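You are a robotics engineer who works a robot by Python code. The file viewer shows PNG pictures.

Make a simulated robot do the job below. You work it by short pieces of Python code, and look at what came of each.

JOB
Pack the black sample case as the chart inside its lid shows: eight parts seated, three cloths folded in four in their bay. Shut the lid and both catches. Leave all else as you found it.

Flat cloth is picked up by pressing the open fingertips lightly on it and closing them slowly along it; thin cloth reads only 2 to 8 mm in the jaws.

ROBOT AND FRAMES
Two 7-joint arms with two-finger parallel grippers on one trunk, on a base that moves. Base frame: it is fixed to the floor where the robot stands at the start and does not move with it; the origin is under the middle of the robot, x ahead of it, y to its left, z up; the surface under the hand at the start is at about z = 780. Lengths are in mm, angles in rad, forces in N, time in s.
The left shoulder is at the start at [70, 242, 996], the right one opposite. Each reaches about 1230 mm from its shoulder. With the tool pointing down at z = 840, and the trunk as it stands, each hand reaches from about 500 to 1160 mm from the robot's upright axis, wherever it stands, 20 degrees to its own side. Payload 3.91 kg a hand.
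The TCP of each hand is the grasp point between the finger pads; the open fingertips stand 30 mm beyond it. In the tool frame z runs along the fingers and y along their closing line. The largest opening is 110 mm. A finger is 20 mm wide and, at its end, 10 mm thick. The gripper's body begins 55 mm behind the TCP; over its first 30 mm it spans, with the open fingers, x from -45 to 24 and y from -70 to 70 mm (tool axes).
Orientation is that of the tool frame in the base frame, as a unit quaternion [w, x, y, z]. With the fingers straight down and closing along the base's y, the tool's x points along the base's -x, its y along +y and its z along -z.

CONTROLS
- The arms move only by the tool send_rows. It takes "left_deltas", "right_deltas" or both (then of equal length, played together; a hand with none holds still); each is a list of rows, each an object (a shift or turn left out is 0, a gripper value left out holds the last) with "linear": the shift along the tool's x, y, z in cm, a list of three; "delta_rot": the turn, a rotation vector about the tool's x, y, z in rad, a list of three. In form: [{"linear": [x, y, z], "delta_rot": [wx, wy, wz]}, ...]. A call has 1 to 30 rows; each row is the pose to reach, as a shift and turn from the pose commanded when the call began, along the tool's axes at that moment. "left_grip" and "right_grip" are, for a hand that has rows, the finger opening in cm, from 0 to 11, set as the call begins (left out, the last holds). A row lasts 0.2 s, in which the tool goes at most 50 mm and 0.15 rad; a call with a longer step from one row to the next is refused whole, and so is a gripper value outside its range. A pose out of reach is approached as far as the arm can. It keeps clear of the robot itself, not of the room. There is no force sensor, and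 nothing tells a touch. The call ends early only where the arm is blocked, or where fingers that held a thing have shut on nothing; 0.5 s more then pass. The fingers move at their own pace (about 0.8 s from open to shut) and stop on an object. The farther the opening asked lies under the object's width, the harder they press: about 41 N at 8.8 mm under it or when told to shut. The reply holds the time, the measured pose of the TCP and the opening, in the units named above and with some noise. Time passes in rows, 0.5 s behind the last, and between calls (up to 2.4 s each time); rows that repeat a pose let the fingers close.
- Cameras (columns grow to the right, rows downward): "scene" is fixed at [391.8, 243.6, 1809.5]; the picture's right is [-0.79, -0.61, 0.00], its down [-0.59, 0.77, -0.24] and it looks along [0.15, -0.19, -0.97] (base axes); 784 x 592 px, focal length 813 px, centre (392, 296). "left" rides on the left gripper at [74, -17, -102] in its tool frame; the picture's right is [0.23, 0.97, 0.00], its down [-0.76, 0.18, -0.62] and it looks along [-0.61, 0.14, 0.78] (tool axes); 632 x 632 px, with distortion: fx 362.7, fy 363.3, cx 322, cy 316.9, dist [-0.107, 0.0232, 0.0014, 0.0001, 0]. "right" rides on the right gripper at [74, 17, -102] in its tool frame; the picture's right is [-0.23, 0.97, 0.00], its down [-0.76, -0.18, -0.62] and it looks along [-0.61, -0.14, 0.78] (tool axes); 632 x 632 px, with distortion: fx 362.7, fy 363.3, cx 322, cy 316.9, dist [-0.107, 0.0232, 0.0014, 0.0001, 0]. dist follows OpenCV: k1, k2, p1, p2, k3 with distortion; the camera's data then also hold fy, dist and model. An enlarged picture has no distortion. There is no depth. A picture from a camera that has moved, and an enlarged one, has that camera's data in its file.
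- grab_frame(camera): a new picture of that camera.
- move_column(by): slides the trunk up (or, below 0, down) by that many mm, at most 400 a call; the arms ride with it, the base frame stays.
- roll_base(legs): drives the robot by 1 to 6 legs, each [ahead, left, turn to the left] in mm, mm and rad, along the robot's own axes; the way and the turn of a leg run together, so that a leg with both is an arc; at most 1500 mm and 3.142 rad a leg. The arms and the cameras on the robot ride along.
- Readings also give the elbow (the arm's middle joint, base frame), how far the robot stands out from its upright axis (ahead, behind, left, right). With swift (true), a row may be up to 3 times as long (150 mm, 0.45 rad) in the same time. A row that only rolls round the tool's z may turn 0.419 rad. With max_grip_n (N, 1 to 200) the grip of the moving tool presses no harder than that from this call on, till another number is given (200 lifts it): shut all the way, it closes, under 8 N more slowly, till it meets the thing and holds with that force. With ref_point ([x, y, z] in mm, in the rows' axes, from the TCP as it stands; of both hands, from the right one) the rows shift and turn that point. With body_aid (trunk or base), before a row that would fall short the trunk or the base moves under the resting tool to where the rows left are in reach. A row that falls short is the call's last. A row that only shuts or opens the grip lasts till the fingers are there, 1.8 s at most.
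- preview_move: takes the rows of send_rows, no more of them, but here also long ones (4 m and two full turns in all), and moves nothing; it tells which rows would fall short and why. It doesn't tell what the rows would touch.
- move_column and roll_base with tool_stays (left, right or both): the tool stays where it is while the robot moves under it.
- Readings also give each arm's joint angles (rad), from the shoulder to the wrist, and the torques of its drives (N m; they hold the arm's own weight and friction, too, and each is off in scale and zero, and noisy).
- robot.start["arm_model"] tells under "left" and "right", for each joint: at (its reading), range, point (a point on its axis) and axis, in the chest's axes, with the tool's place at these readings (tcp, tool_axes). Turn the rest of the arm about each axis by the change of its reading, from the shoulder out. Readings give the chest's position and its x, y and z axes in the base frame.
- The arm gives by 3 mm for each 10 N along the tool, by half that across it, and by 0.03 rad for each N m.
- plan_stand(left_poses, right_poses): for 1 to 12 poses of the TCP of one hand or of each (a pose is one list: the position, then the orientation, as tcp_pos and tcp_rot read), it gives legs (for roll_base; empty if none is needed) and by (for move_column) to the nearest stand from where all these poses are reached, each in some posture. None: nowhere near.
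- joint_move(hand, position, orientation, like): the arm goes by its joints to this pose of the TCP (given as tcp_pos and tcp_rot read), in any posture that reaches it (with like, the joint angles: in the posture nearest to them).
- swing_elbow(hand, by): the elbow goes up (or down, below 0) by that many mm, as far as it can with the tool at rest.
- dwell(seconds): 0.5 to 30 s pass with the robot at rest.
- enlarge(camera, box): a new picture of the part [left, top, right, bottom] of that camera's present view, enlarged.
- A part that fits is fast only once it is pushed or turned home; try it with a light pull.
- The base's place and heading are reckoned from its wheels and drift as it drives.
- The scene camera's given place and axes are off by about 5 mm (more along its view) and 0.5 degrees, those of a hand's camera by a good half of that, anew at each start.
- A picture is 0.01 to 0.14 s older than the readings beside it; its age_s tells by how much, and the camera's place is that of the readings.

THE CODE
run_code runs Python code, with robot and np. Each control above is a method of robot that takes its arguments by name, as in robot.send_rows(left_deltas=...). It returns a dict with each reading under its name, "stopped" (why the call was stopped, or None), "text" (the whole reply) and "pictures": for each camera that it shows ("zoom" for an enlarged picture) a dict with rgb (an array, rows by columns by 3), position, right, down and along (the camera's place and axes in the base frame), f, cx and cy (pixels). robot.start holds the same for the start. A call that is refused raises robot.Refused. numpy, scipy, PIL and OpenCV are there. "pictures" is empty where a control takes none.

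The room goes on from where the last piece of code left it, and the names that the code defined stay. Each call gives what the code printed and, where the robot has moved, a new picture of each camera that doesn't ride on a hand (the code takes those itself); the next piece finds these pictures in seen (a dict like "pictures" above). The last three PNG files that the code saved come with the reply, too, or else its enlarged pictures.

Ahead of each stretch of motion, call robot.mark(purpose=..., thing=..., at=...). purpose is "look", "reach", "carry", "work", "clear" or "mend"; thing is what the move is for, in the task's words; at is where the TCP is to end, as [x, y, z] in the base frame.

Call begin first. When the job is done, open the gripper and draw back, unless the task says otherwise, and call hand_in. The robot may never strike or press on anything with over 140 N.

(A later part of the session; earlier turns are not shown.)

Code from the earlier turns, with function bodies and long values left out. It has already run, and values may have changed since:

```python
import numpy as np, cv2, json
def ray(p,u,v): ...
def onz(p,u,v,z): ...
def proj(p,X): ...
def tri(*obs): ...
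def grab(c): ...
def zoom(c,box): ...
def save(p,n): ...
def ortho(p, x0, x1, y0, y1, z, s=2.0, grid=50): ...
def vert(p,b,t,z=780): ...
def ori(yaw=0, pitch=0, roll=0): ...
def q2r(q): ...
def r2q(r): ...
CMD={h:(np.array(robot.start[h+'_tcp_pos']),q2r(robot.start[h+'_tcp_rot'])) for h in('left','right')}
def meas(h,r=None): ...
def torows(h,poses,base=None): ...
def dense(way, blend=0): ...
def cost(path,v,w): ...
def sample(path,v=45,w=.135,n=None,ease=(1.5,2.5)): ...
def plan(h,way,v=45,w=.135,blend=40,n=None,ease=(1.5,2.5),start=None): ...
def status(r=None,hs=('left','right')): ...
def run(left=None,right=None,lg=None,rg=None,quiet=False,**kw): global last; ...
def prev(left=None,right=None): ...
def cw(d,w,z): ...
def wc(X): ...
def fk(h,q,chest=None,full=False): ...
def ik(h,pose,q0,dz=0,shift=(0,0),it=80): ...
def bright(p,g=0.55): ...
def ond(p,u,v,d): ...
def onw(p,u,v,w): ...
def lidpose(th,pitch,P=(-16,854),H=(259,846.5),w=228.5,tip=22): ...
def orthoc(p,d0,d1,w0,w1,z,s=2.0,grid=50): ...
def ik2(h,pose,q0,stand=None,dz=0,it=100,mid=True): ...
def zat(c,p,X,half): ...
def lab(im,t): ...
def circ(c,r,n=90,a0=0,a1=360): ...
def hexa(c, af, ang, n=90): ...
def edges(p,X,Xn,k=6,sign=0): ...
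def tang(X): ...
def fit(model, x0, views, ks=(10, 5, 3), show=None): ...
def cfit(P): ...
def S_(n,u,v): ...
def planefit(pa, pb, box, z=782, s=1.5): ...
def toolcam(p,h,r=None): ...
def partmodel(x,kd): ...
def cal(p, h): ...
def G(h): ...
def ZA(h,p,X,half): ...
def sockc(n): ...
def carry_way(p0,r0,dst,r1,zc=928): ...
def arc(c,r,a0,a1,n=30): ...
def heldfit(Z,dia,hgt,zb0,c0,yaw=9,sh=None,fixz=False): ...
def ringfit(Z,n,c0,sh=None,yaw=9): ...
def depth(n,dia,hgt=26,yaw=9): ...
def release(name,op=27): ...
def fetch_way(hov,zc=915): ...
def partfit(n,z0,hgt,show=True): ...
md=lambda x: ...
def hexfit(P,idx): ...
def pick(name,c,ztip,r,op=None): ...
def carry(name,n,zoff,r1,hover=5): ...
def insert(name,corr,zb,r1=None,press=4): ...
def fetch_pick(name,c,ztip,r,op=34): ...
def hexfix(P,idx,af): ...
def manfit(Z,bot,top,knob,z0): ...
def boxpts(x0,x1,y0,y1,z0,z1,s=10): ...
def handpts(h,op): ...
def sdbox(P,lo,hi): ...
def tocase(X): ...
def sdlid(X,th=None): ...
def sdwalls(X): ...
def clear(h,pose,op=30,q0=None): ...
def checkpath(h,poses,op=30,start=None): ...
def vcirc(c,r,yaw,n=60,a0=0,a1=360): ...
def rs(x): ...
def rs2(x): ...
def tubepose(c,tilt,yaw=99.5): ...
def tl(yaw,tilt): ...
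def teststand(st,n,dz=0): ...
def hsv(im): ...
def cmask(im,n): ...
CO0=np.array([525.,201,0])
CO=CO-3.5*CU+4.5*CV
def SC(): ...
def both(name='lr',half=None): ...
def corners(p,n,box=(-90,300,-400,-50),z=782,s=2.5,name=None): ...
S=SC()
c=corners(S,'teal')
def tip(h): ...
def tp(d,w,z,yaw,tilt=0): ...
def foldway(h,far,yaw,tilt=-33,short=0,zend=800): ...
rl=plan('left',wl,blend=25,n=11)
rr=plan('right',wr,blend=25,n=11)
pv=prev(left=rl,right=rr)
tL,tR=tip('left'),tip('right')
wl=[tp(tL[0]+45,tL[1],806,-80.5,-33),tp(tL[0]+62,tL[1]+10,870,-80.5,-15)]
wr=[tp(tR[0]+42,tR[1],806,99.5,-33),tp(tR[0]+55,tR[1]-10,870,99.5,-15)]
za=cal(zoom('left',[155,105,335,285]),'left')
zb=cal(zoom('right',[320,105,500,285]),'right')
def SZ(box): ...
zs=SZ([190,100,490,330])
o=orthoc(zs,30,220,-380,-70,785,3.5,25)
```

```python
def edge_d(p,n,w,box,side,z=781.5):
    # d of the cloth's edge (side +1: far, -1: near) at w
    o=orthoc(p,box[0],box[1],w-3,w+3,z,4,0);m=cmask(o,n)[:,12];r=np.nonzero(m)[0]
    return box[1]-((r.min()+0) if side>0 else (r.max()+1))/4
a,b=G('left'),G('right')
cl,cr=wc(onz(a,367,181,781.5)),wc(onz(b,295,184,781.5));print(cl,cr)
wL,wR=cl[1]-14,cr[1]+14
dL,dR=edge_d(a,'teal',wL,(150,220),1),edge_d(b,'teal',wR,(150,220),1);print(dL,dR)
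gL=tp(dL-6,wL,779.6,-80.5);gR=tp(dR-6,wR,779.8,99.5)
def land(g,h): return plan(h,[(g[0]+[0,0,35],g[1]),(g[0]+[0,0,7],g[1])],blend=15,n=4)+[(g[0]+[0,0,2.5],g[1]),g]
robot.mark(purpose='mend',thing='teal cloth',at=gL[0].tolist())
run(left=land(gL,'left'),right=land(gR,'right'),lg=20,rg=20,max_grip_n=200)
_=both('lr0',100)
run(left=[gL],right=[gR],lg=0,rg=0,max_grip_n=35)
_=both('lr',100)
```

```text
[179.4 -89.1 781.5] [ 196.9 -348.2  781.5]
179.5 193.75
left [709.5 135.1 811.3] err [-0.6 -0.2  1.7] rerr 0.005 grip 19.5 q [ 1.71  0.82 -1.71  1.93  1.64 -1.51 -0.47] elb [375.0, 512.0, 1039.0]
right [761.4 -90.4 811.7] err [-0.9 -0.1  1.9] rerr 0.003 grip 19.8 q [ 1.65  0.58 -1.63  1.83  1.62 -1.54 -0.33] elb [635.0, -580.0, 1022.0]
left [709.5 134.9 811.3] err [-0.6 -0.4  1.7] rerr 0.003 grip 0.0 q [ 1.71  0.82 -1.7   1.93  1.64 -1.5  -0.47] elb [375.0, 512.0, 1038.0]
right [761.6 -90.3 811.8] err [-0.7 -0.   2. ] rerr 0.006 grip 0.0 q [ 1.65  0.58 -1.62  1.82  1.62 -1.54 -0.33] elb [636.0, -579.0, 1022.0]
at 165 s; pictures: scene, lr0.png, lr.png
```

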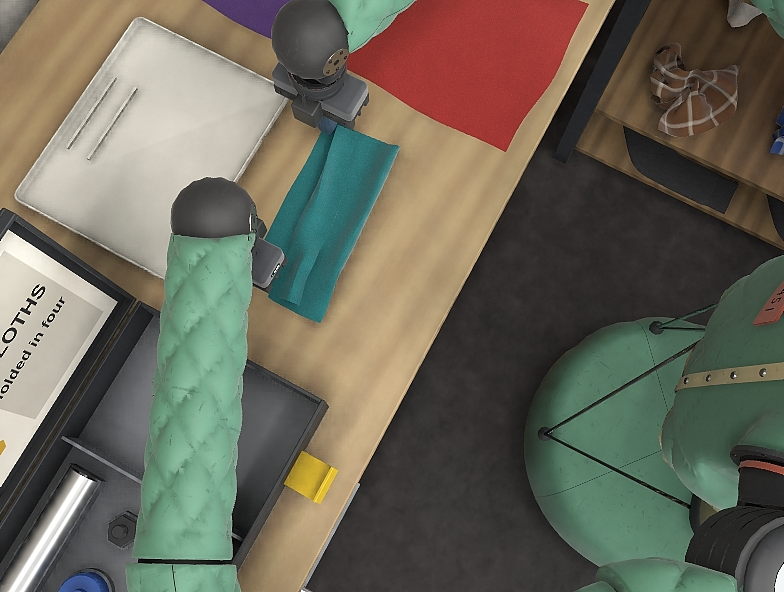

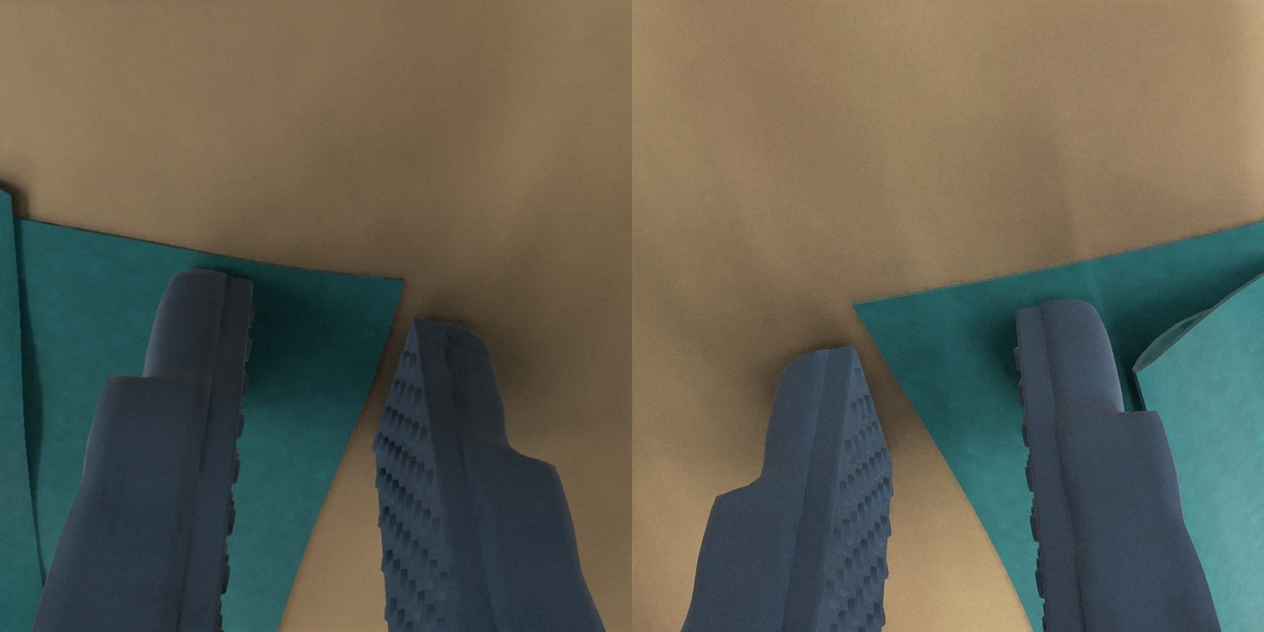

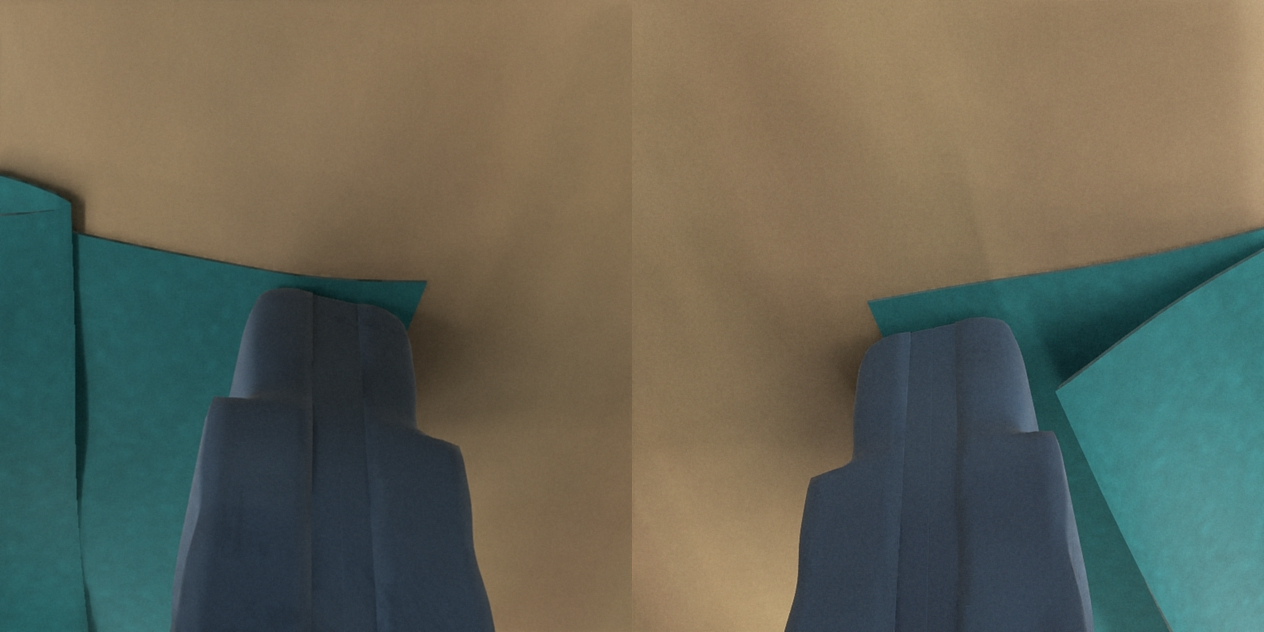

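```python
def hz(h,half=100): return cal(zoom(h,[322-half,245-half,322+half,245+half]),h)
za,zb=hz('left'),hz('right')
cl,cr=wc(onz(za,427,281,781.5)),wc(onz(zb,237,300,781.5));print(cl,cr,tip('left'),tip('right'))
eL=cl[0];eR=cr[0]-3
tL,tR=tip('left'),tip('right')
gL=tp(eL-18.5,tL[1],779.6,-80.5);gR=tp(eR-20.5,tR[1],779.8,99.5)
robot.mark(purpose='mend',thing='teal cloth',at=gL[0].tolist())
rl=[tp(tL[0],tL[1],785,-80.5),tp(eL-14,tL[1],785,-80.5),tp(eL-18.5,tL[1],784,-80.5),gL]
rr=[tp(tR[0]-7,tR[1],780.3,99.5,-2),tp(eR-20.5,tR[1],780.5,99.5,-2),tp(eR-20.5,tR[1],780.3,99.5,-2),gR]
run(left=rl[:1],quiet=True)
run(left=rl[1:],right=rr,lg=27,rg=27)
_=both('lr',100)
```

```text
[182.8 -88.4 781.5] [ 194.5 -348.4  781.5] [ 173.5 -103.1  779.6] [ 187.8 -334.2  779.8]
left [700.8 133.3 811.7] err [-0.3 -0.5  2.1] rerr 0.006 grip 27.0 q [ 1.7   0.83 -1.7   1.95  1.64 -1.51 -0.46] elb [371.0, 514.0, 1038.0]
right [745.5 -92.8 811.8] err [-0.3  0.2  2. ] rerr 0.003 grip 27.0 q [ 1.65  0.59 -1.63  1.86  1.62 -1.53 -0.3 ] elb [633.0, -585.0, 1025.0]
at 166 s; pictures: scene, lr.png
```

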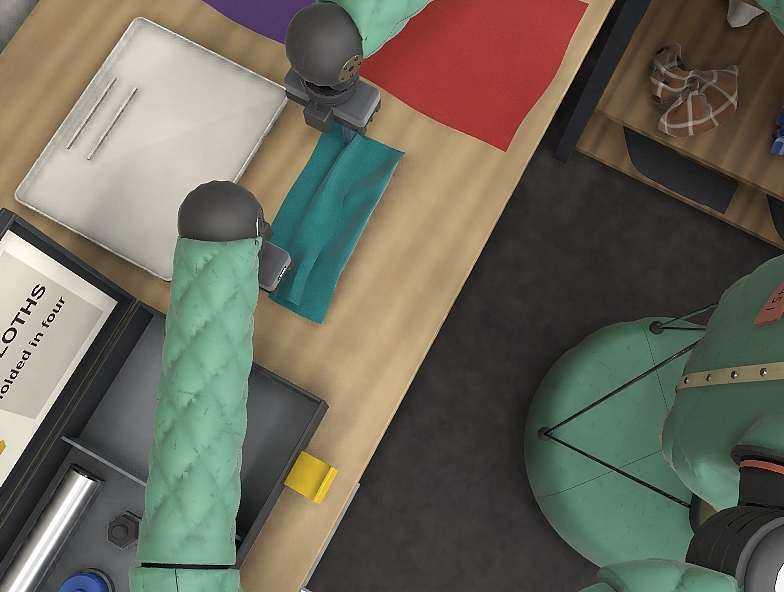

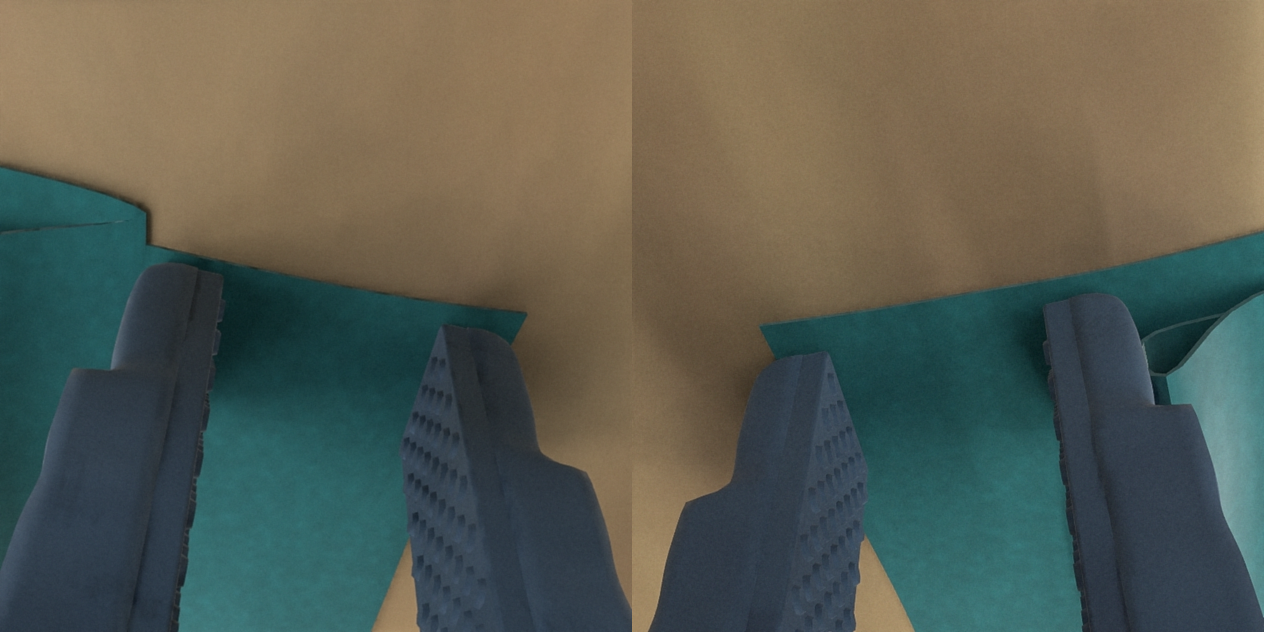

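```python
robot.mark(purpose='mend',thing='teal cloth',at=gL[0].tolist())
run(left=[gL],right=[gR],lg=0,rg=0,max_grip_n=35)
_=both('lr',100)
```

```text
left [700.4 133.5 811.7] err [-0.7 -0.3  2.1] rerr 0.006 grip 0.0 q [ 1.7   0.83 -1.7   1.95  1.64 -1.51 -0.46] elb [371.0, 515.0, 1038.0]
right [745.2 -92.9 811.8] err [-0.6  0.1  2. ] rerr 0.003 grip 0.0 q [ 1.65  0.59 -1.63  1.87  1.62 -1.53 -0.3 ] elb [633.0, -585.0, 1025.0]
at 168 s; pictures: scene, lr.png
```

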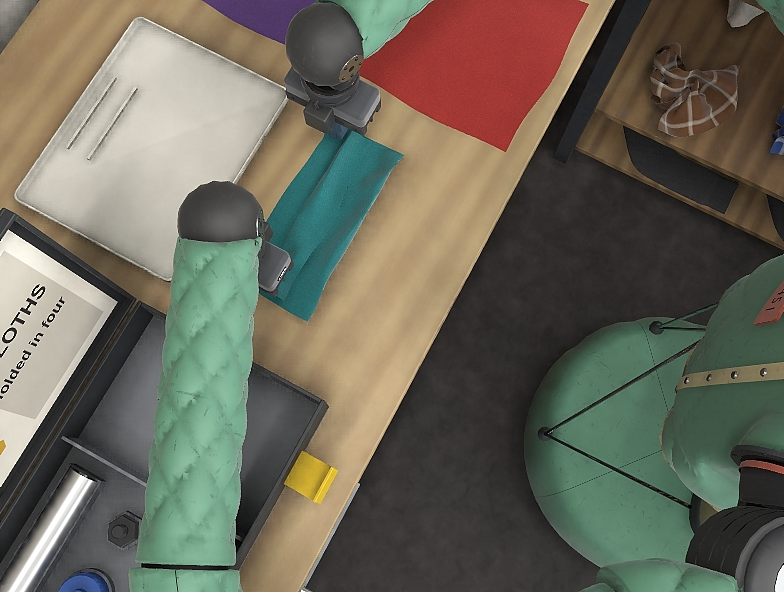

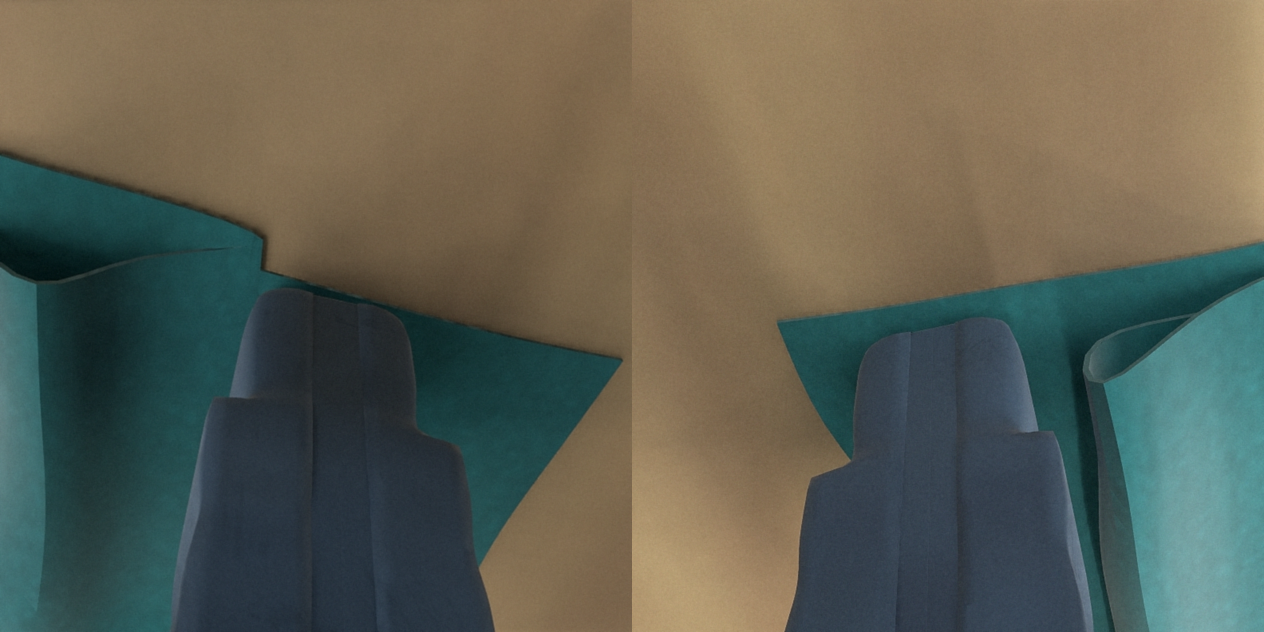

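```python
za,zb=hz('left'),hz('right')
cl,cr=wc(onz(za,623,359,781.5)),wc(onz(zb,146,321,781.5));tL,tR=tip('left'),tip('right');print(cl,cr,tL,tR,'crease',wc(onz(za,262,255,783)),wc(onz(zb,455,365,786)))
a,b=G('left'),G('right')
wL,wR=cl[1]-16,cr[1]+16
eL=wc(onz(za,548,458,781.5));eR=wc(onz(zb,212,445,781.5));print(eL,eR)
eL=np.interp(wL,[eL[1],cl[1]],[eL[0],cl[0]]);eR=np.interp(wR,[cr[1],eR[1]],[cr[0],eR[0]]);print(eL,eR,wL,wR)
def seq(t,e,w,yaw):
    A=[tp(t[0],t[1],786,yaw),tp(e-8,w,786,yaw,-1),tp(e-7,w,782,yaw,-1),tp(e-7,w,779.5,yaw,-1)]
    B=[tp(e-19,w,779.8,yaw,-1),tp(e-29,w,779.8,yaw,-1),tp(e-30,w,779,yaw,0)]
    return A,B
AL,BL=seq(tL,eL,wL,-80.5);AR,BR=seq(tR,eR,wR,99.5)
robot.mark(purpose='mend',thing='teal cloth',at=BL[-1][0].tolist())
run(left=AL,right=AR,quiet=True)
run(left=BL,right=BR,lg=46,rg=46)
_=both('lr',120)
```

```text
[202.1 -93.1 781.5] [ 190.5 -347.9  781.5] [ 164.3 -103.1  779.6] [ 171.  -334.2  779.8] crease [152.4 -89.1 783. ] [ 152.5 -335.   786. ]
[ 198.1 -110.4  781.5] [ 187.6 -327.5  781.5]
198.40057803468207 188.22549019607843 -109.1 -331.9
left [705.8 128.4 811.4] err [-0.3 -0.2  2.4] rerr 0.003 grip 46.0 q [ 1.7   0.82 -1.7   1.94  1.64 -1.5  -0.46] elb [377.0, 511.0, 1037.0]
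right [733.  -93.  811.8] err [ 0.2 -0.1  2.8] rerr 0.004 grip 45.8 q [ 1.64  0.59 -1.62  1.89  1.61 -1.54 -0.27] elb [633.0, -587.0, 1023.0]
at 170 s; pictures: scene, lr.png
```

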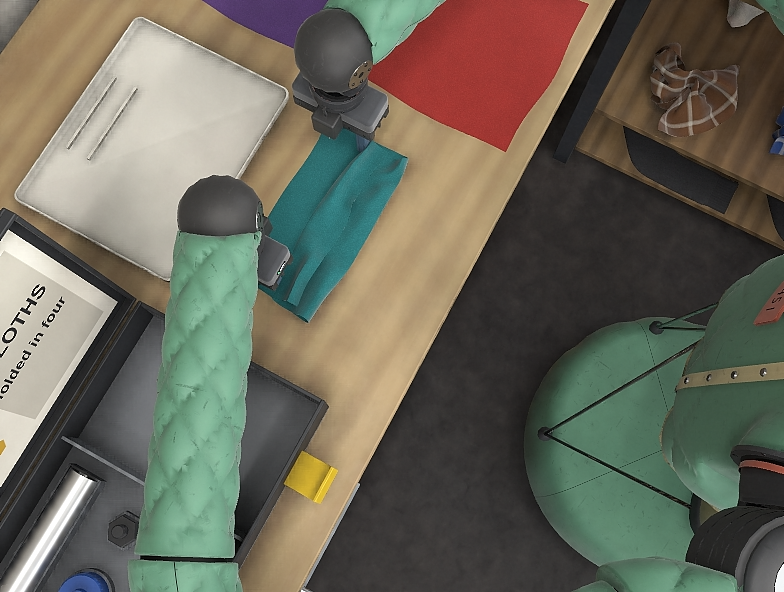

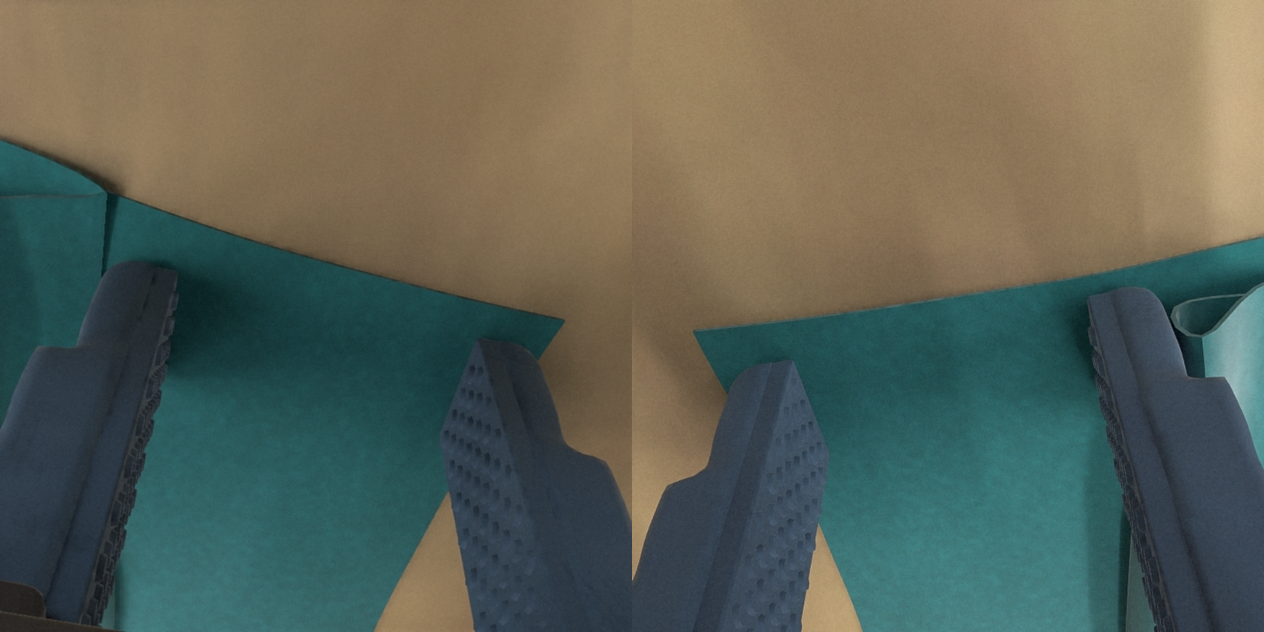

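```python
robot.mark(purpose='mend',thing='teal cloth',at=CMD['left'][0].tolist())
run(left=[CMD['left']],right=[CMD['right']],lg=0,rg=0,max_grip_n=35)
_=both('lr',120)
```

```text
left [705.7 127.8 812.3] err [-0.4 -0.8  3.3] rerr 0.005 grip 2.2 q [ 1.7   0.82 -1.7   1.94  1.64 -1.5  -0.46] elb [377.0, 510.0, 1037.0]
right [732.4 -93.4 811.8] err [-0.4 -0.5  2.8] rerr 0.004 grip 2.0 q [ 1.64  0.59 -1.62  1.89  1.62 -1.54 -0.27] elb [633.0, -588.0, 1022.0]
at 172 s; pictures: scene, lr.png
```

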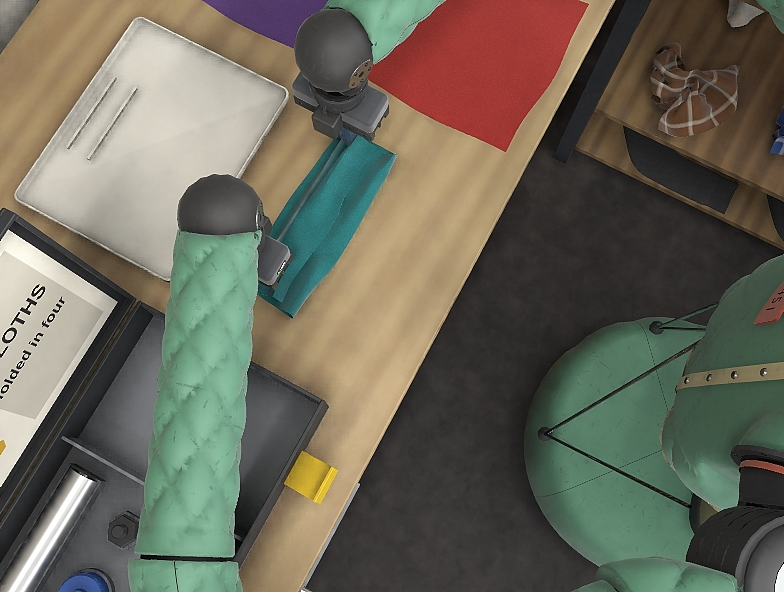

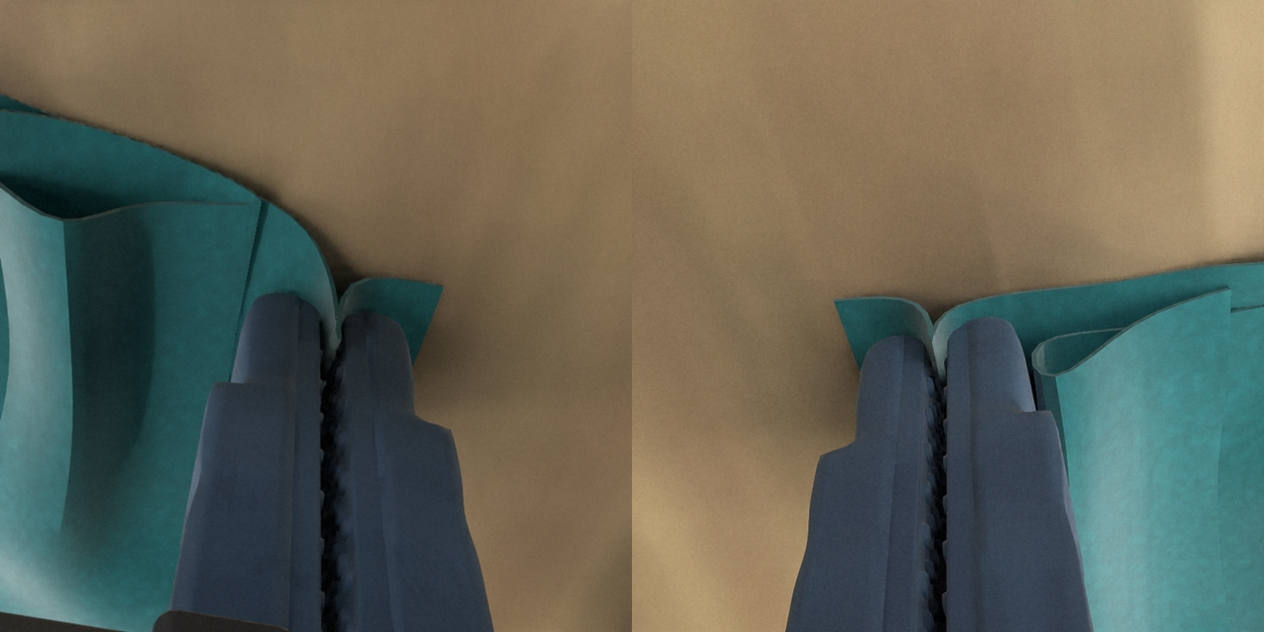

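```python
tL,tR=tip('left'),tip('right');print(tL,tR)
WL,WR=-112,-334.5
wl=[tp(tL[0],tL[1],830,-80.5),tp(165,WL,1005,-80.5)];wr=[tp(tR[0],tR[1],830,99.5),tp(165,WR,1005,99.5)]
rl=plan('left',wl,n=9);rr=plan('right',wr,n=9);pv=prev(left=rl,right=rr)
if 'every row' in pv['text']:
    robot.mark(purpose='mend',thing='teal cloth',at=rl[-1][0].tolist())
    run(left=rl,right=rr)
    _=both('lr');save(SZ([170,60,470,330]),'z')
```

```text
[ 168.4 -109.1  779. ] [ 158.2 -331.9  779. ]
every row is in reach
left [ 703.7  125.  1035.1] err [ 0.5 -0.1  0.1] rerr 0.004 grip 2.0 q [ 1.93  0.78 -1.57  1.84  1.88 -1.74 -0.48] elb [370.0, 493.0, 1136.0]
right [ 739.2  -94.1 1035. ] err [-0.8  0.2  0. ] rerr 0.005 grip 2.0 q [ 1.86  0.56 -1.48  1.78  1.86 -1.75 -0.31] elb [618.0, -575.0, 1131.0]
at 175 s; pictures: scene, lr.png, z.png
```

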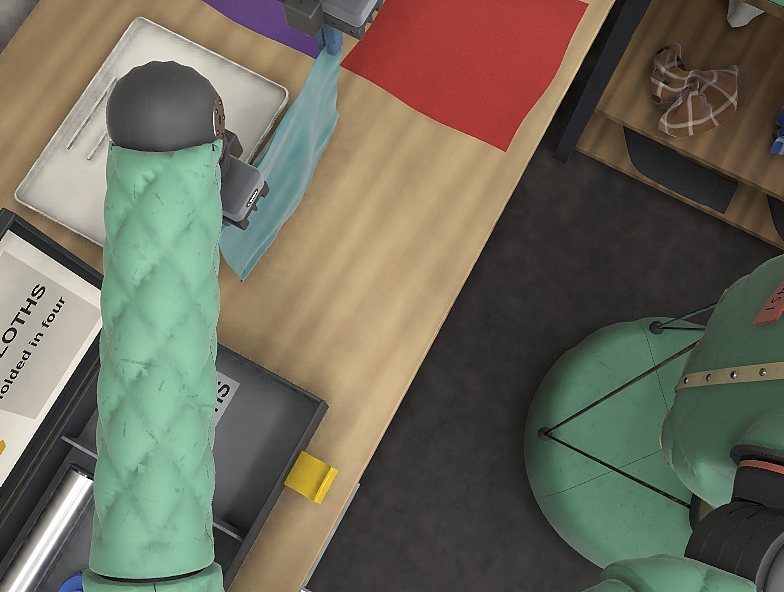

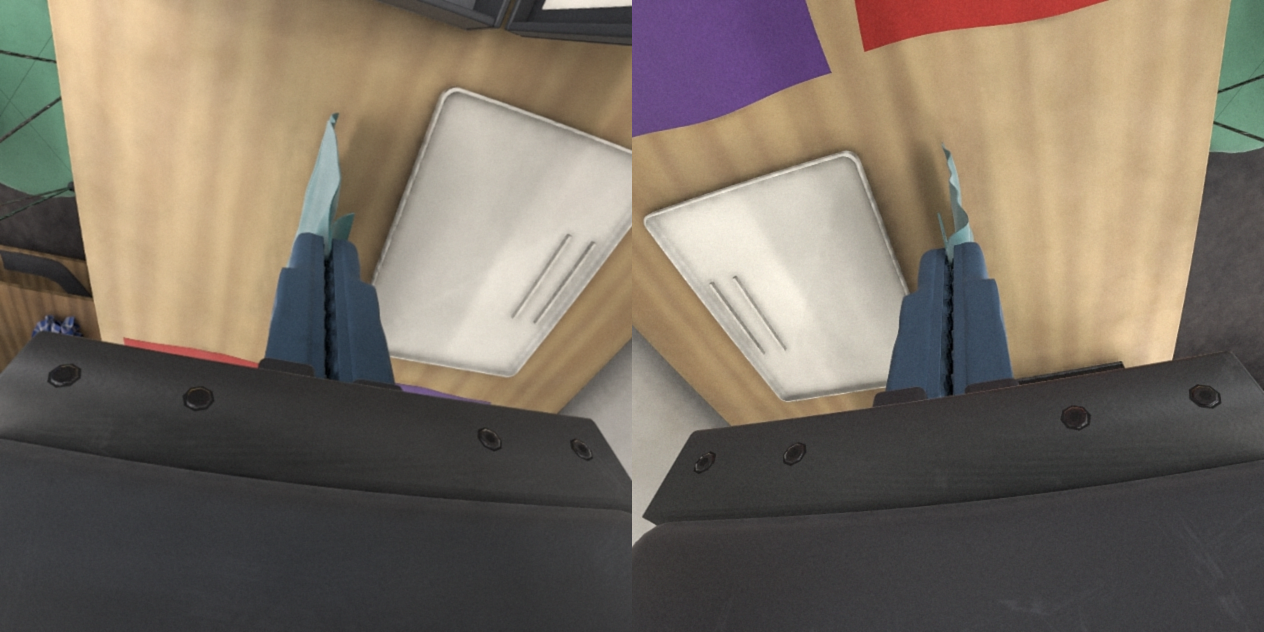

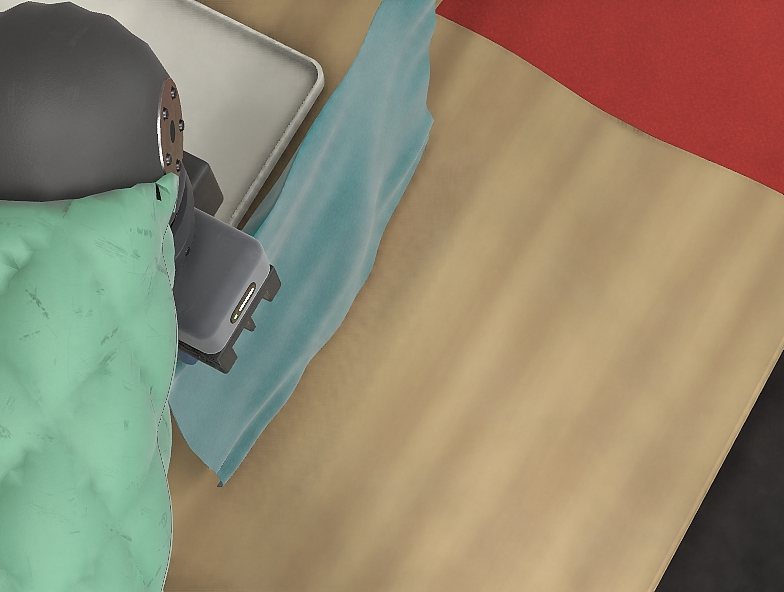

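```python
za=cal(zoom('left',[270,95,390,215]),'left');zb=cal(zoom('right',[260,125,380,245]),'right');save(np.hstack([za['rgb'],zb['rgb']]),'lr')
S=SC();a,b=G('left'),G('right')
print([ (wc(X),e) for X,e in (tri((a,336,114),(S,243,281)),tri((b,312,145),(S,339,114)))])
save(SZ([215,210,315,290]),'z')
```

```text
[(array([168.1, -84.8, 819.2]), [0.2, 0.2]), (array([ 171.6, -342.2,  822.4]), [0.3, 0.3])]
at 175 s; pictures: lr.png, z.png
```

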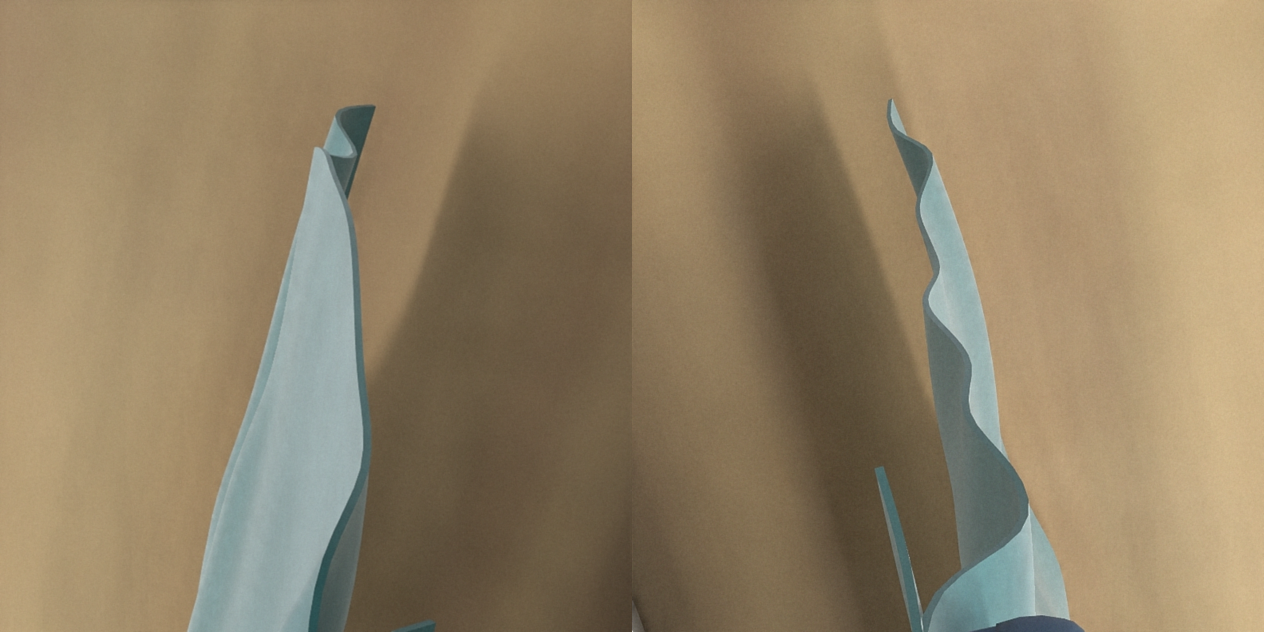

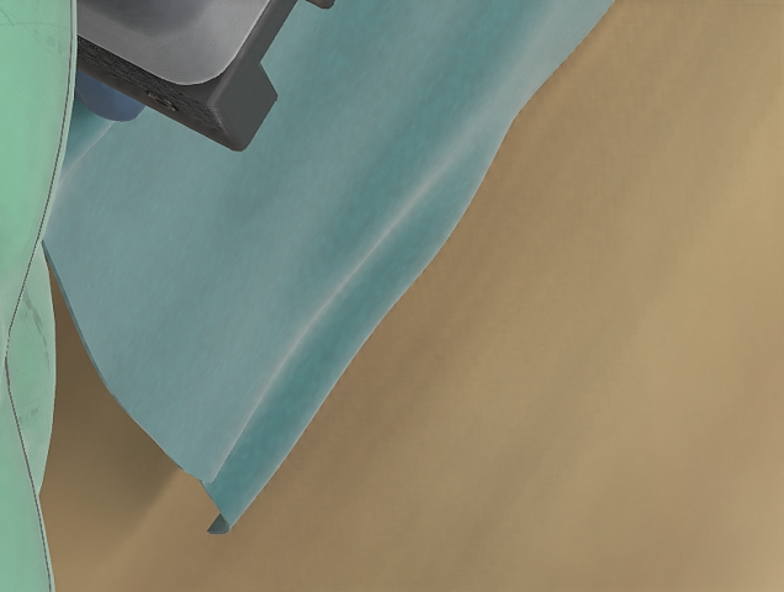

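```python
def two(pts,n=None,v=32,blend=25,yl=-80.5,yr=99.5,dl=0,dr=0,ease=(1.5,2.5)):
    wl=[tp(d+dl,WL,z,yl,t) for d,z,t in pts];wr=[tp(d+dr,WR,z,yr,t) for d,z,t in pts]
    n=n or max(len(plan('left',wl,v=v,blend=blend,ease=ease)),len(plan('right',wr,v=v,blend=blend,ease=ease)))
    return plan('left',wl,blend=blend,n=n,ease=ease),plan('right',wr,blend=blend,n=n,ease=ease)
rl,rr=two([(178,980,0),(140,952,0),(40,848,0)],v=24)
robot.mark(purpose='mend',thing='teal cloth',at=rl[-1][0].tolist())
run(left=rl,right=rr)
a,b=both('lr');print(corners(SC(),'teal',name='o1'))
```

```text
left [579.7 104.7 878.6] err [-0.2  0.2  0.6] rerr 0.004 grip 2.0 q [ 1.81  0.92 -1.66  2.22  1.74 -1.56 -0.27] elb [327.0, 540.0, 1071.0]
right [ 615.8 -114.7  878.5] err [-0.9  0.3  0.5] rerr 0.005 grip 2.0 q [ 1.73  0.65 -1.57  2.15  1.72 -1.58 -0.07] elb [616.0, -617.0, 1063.0]
{'FL': array([147.8, -90.2]), 'FR': array([  37.8, -363.8]), 'BL': array([173. , -88.6]), 'BR': array([ 171.8, -342.6]), 'area': 0.224}
at 178 s; pictures: scene, lr.png, o1.png
```

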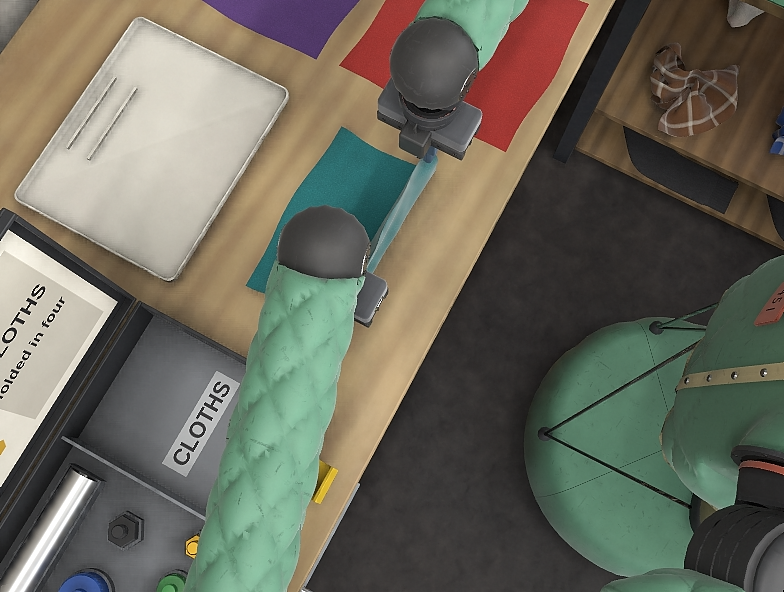

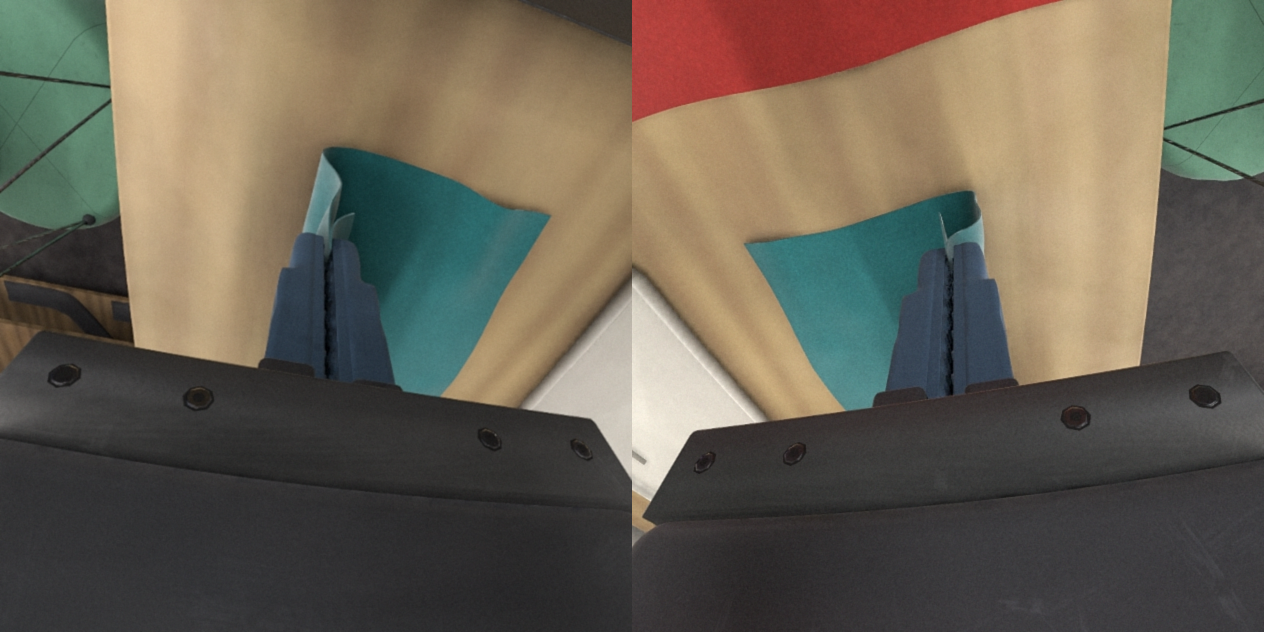

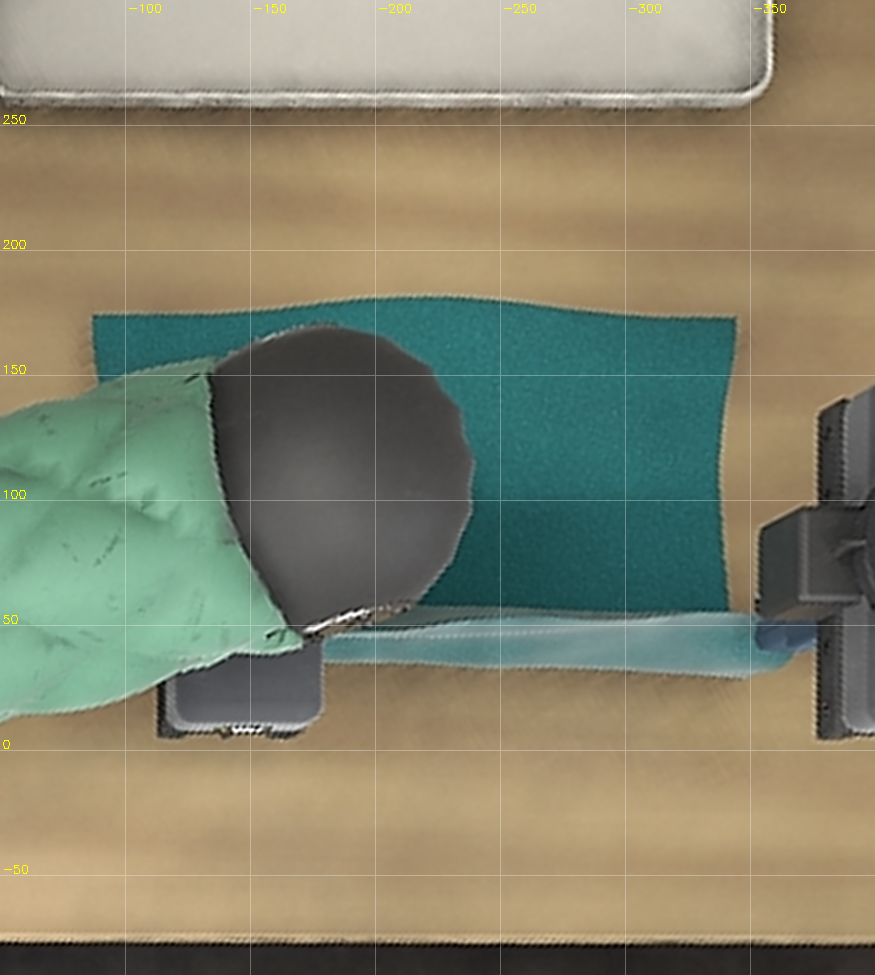

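```python
WL,WR=-105.5,-327
rl,rr=two([(90,834,0),(126,803,0),(119,783.5,0)],v=22,blend=15)
rl.append(tp(119,WL,781,-80.5));rr.append(tp(119,WR,781,99.5))
robot.mark(purpose='work',thing='teal cloth',at=rl[-1][0].tolist())
run(left=rl,right=rr)
_=both('lr0',130)
run(left=[tp(d,WL,781,-80.5) for d in(130,141,143)],right=[tp(d,WR,781,99.5) for d in(130,141,143)],lg=48,rg=48)
_=both('lr',130);print(corners(SC(),'teal',name='o1'))
```

```text
left [656.6 122.7 812.8] err [-0.2 -1.2  1.8] rerr 0.005 grip 2.0 q [ 1.71  0.87 -1.7   2.06  1.63 -1.5  -0.39] elb [355.0, 526.0, 1039.0]
right [692.3 -94.3 812.7] err [-1.   0.2  1.7] rerr 0.004 grip 2.0 q [ 1.65  0.61 -1.63  1.98  1.62 -1.53 -0.2 ] elb [630.0, -595.0, 1026.0]
left [679.5 127.5 812.1] err [-1.  -0.4  1.1] rerr 0.006 grip 47.8 q [ 1.7   0.84 -1.7   2.    1.64 -1.51 -0.42] elb [365.0, 520.0, 1037.1]
right [716.  -90.7 812.6] err [-1.  -0.1  1.6] rerr 0.006 grip 48.2 q [ 1.65  0.59 -1.63  1.92  1.62 -1.54 -0.24] elb [632.0, -587.0, 1024.0]
{'FL': array([ 81.4, -73. ]), 'FR': array([  59. , -336.6]), 'BL': array([123.8, -77.8]), 'BR': array([ 176.6, -315.4]), 'area': 0.354}
at 181 s; pictures: scene, lr0.png, lr.png, o1.png
```

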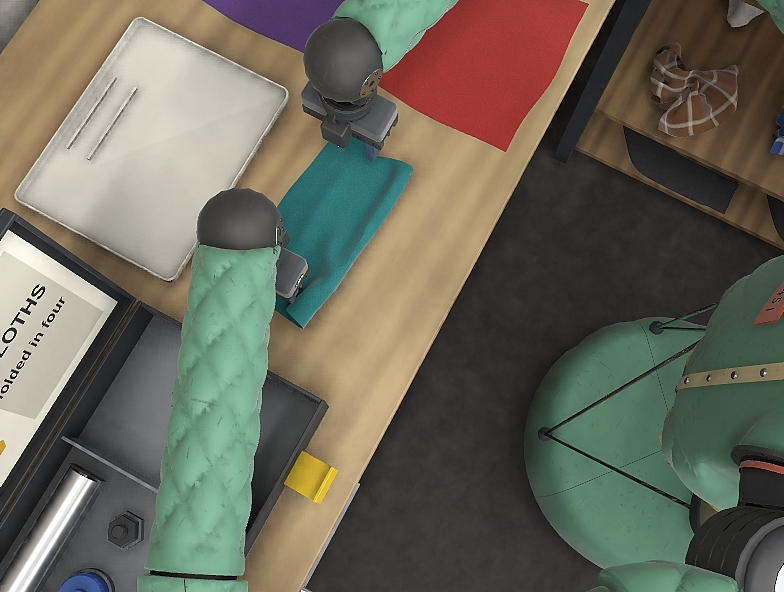

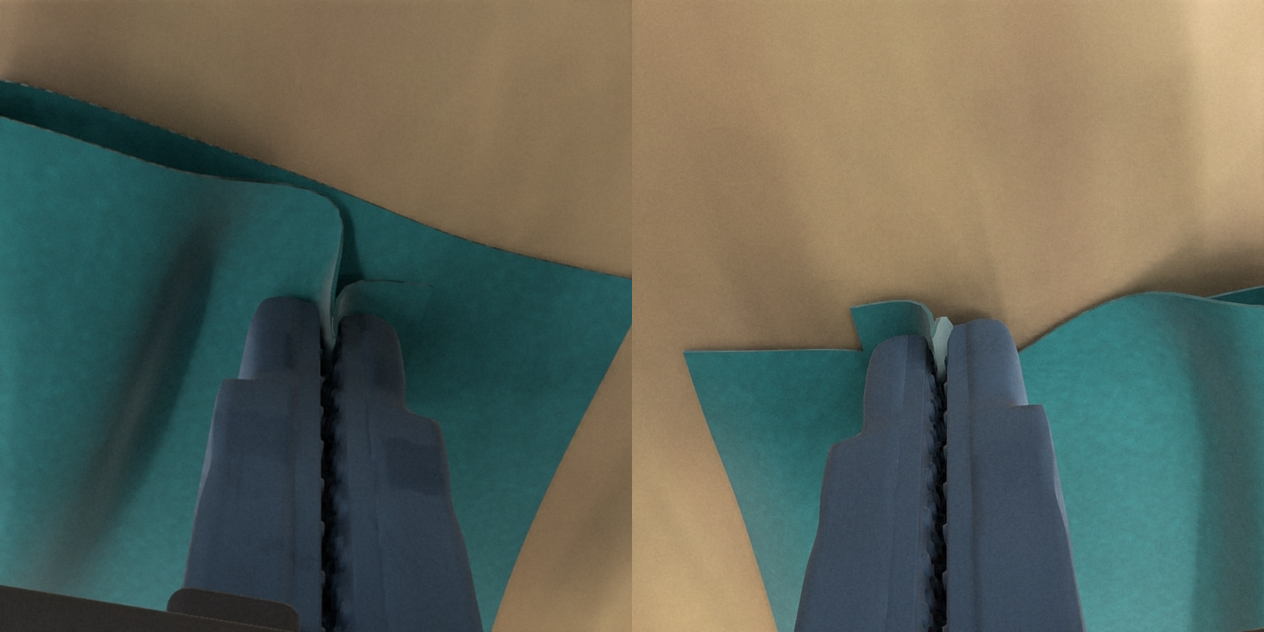

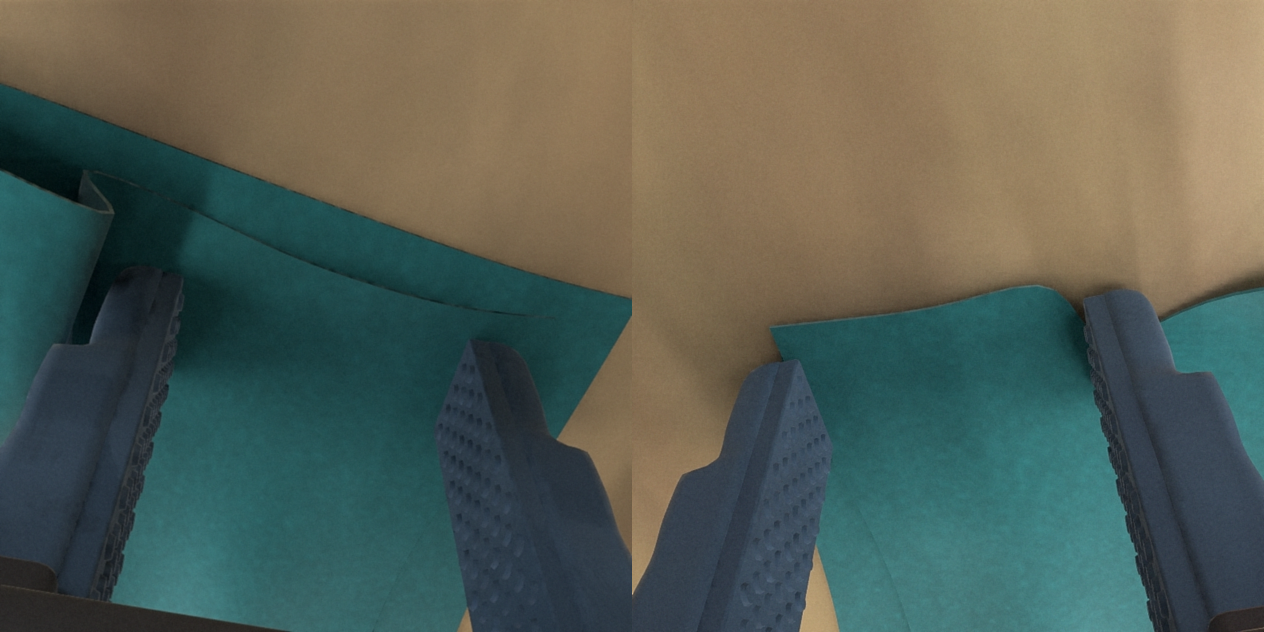

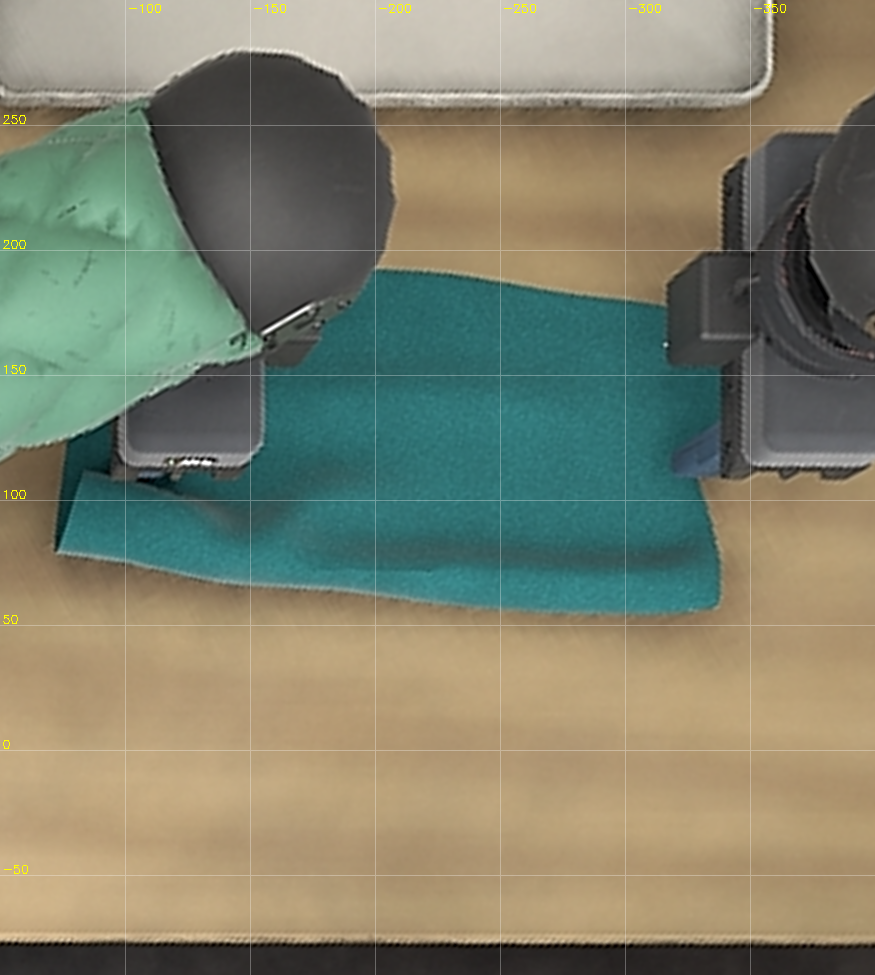

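```python
def tq(d,w,z,yaw,pitch=0,roll=0):
    r=ori(yaw,pitch,roll);return (cw(d,w,z)-r.apply([0,0,30]),r)
for sp,pl,pr in((95,0,0),(95,4,4),(95,8,8),(95,12,12),(95,16,16),(85,12,12),(85,16,16),(85,20,20)):
    L=[tq(190,-105,860,-80.5),tq(215,-105,860,-170.5,pl+10),tq(135+sp/2,-105,782,-170.5,pl)]
    R=[tq(100,-327,860,99.5),tq(40,-200,860,9.5,pr+10),tq(135-sp/2,-105,782,9.5,pr)]
    r=robot.preview_move(left_deltas=torows('left',L),right_deltas=torows('right',R));print(sp,pl,pr,r['text'])
```

```text
95 0 0 left hand would fall short: row 3 (row 3: the arm would meet the other arm; short by 6.0 mm and 0.017 rad; another posture of the arm reaches the last pose; with body_aid the robot looks for a place from which the rows are in reach)
95 4 4 every row is in reach
95 8 8 every row is in reach
95 12 12 every row is in reach
95 16 16 every row is in reach
85 12 12 every row is in reach
85 16 16 every row is in reach
85 20 20 every row is in reach
at 181 s; pictures: scene
```

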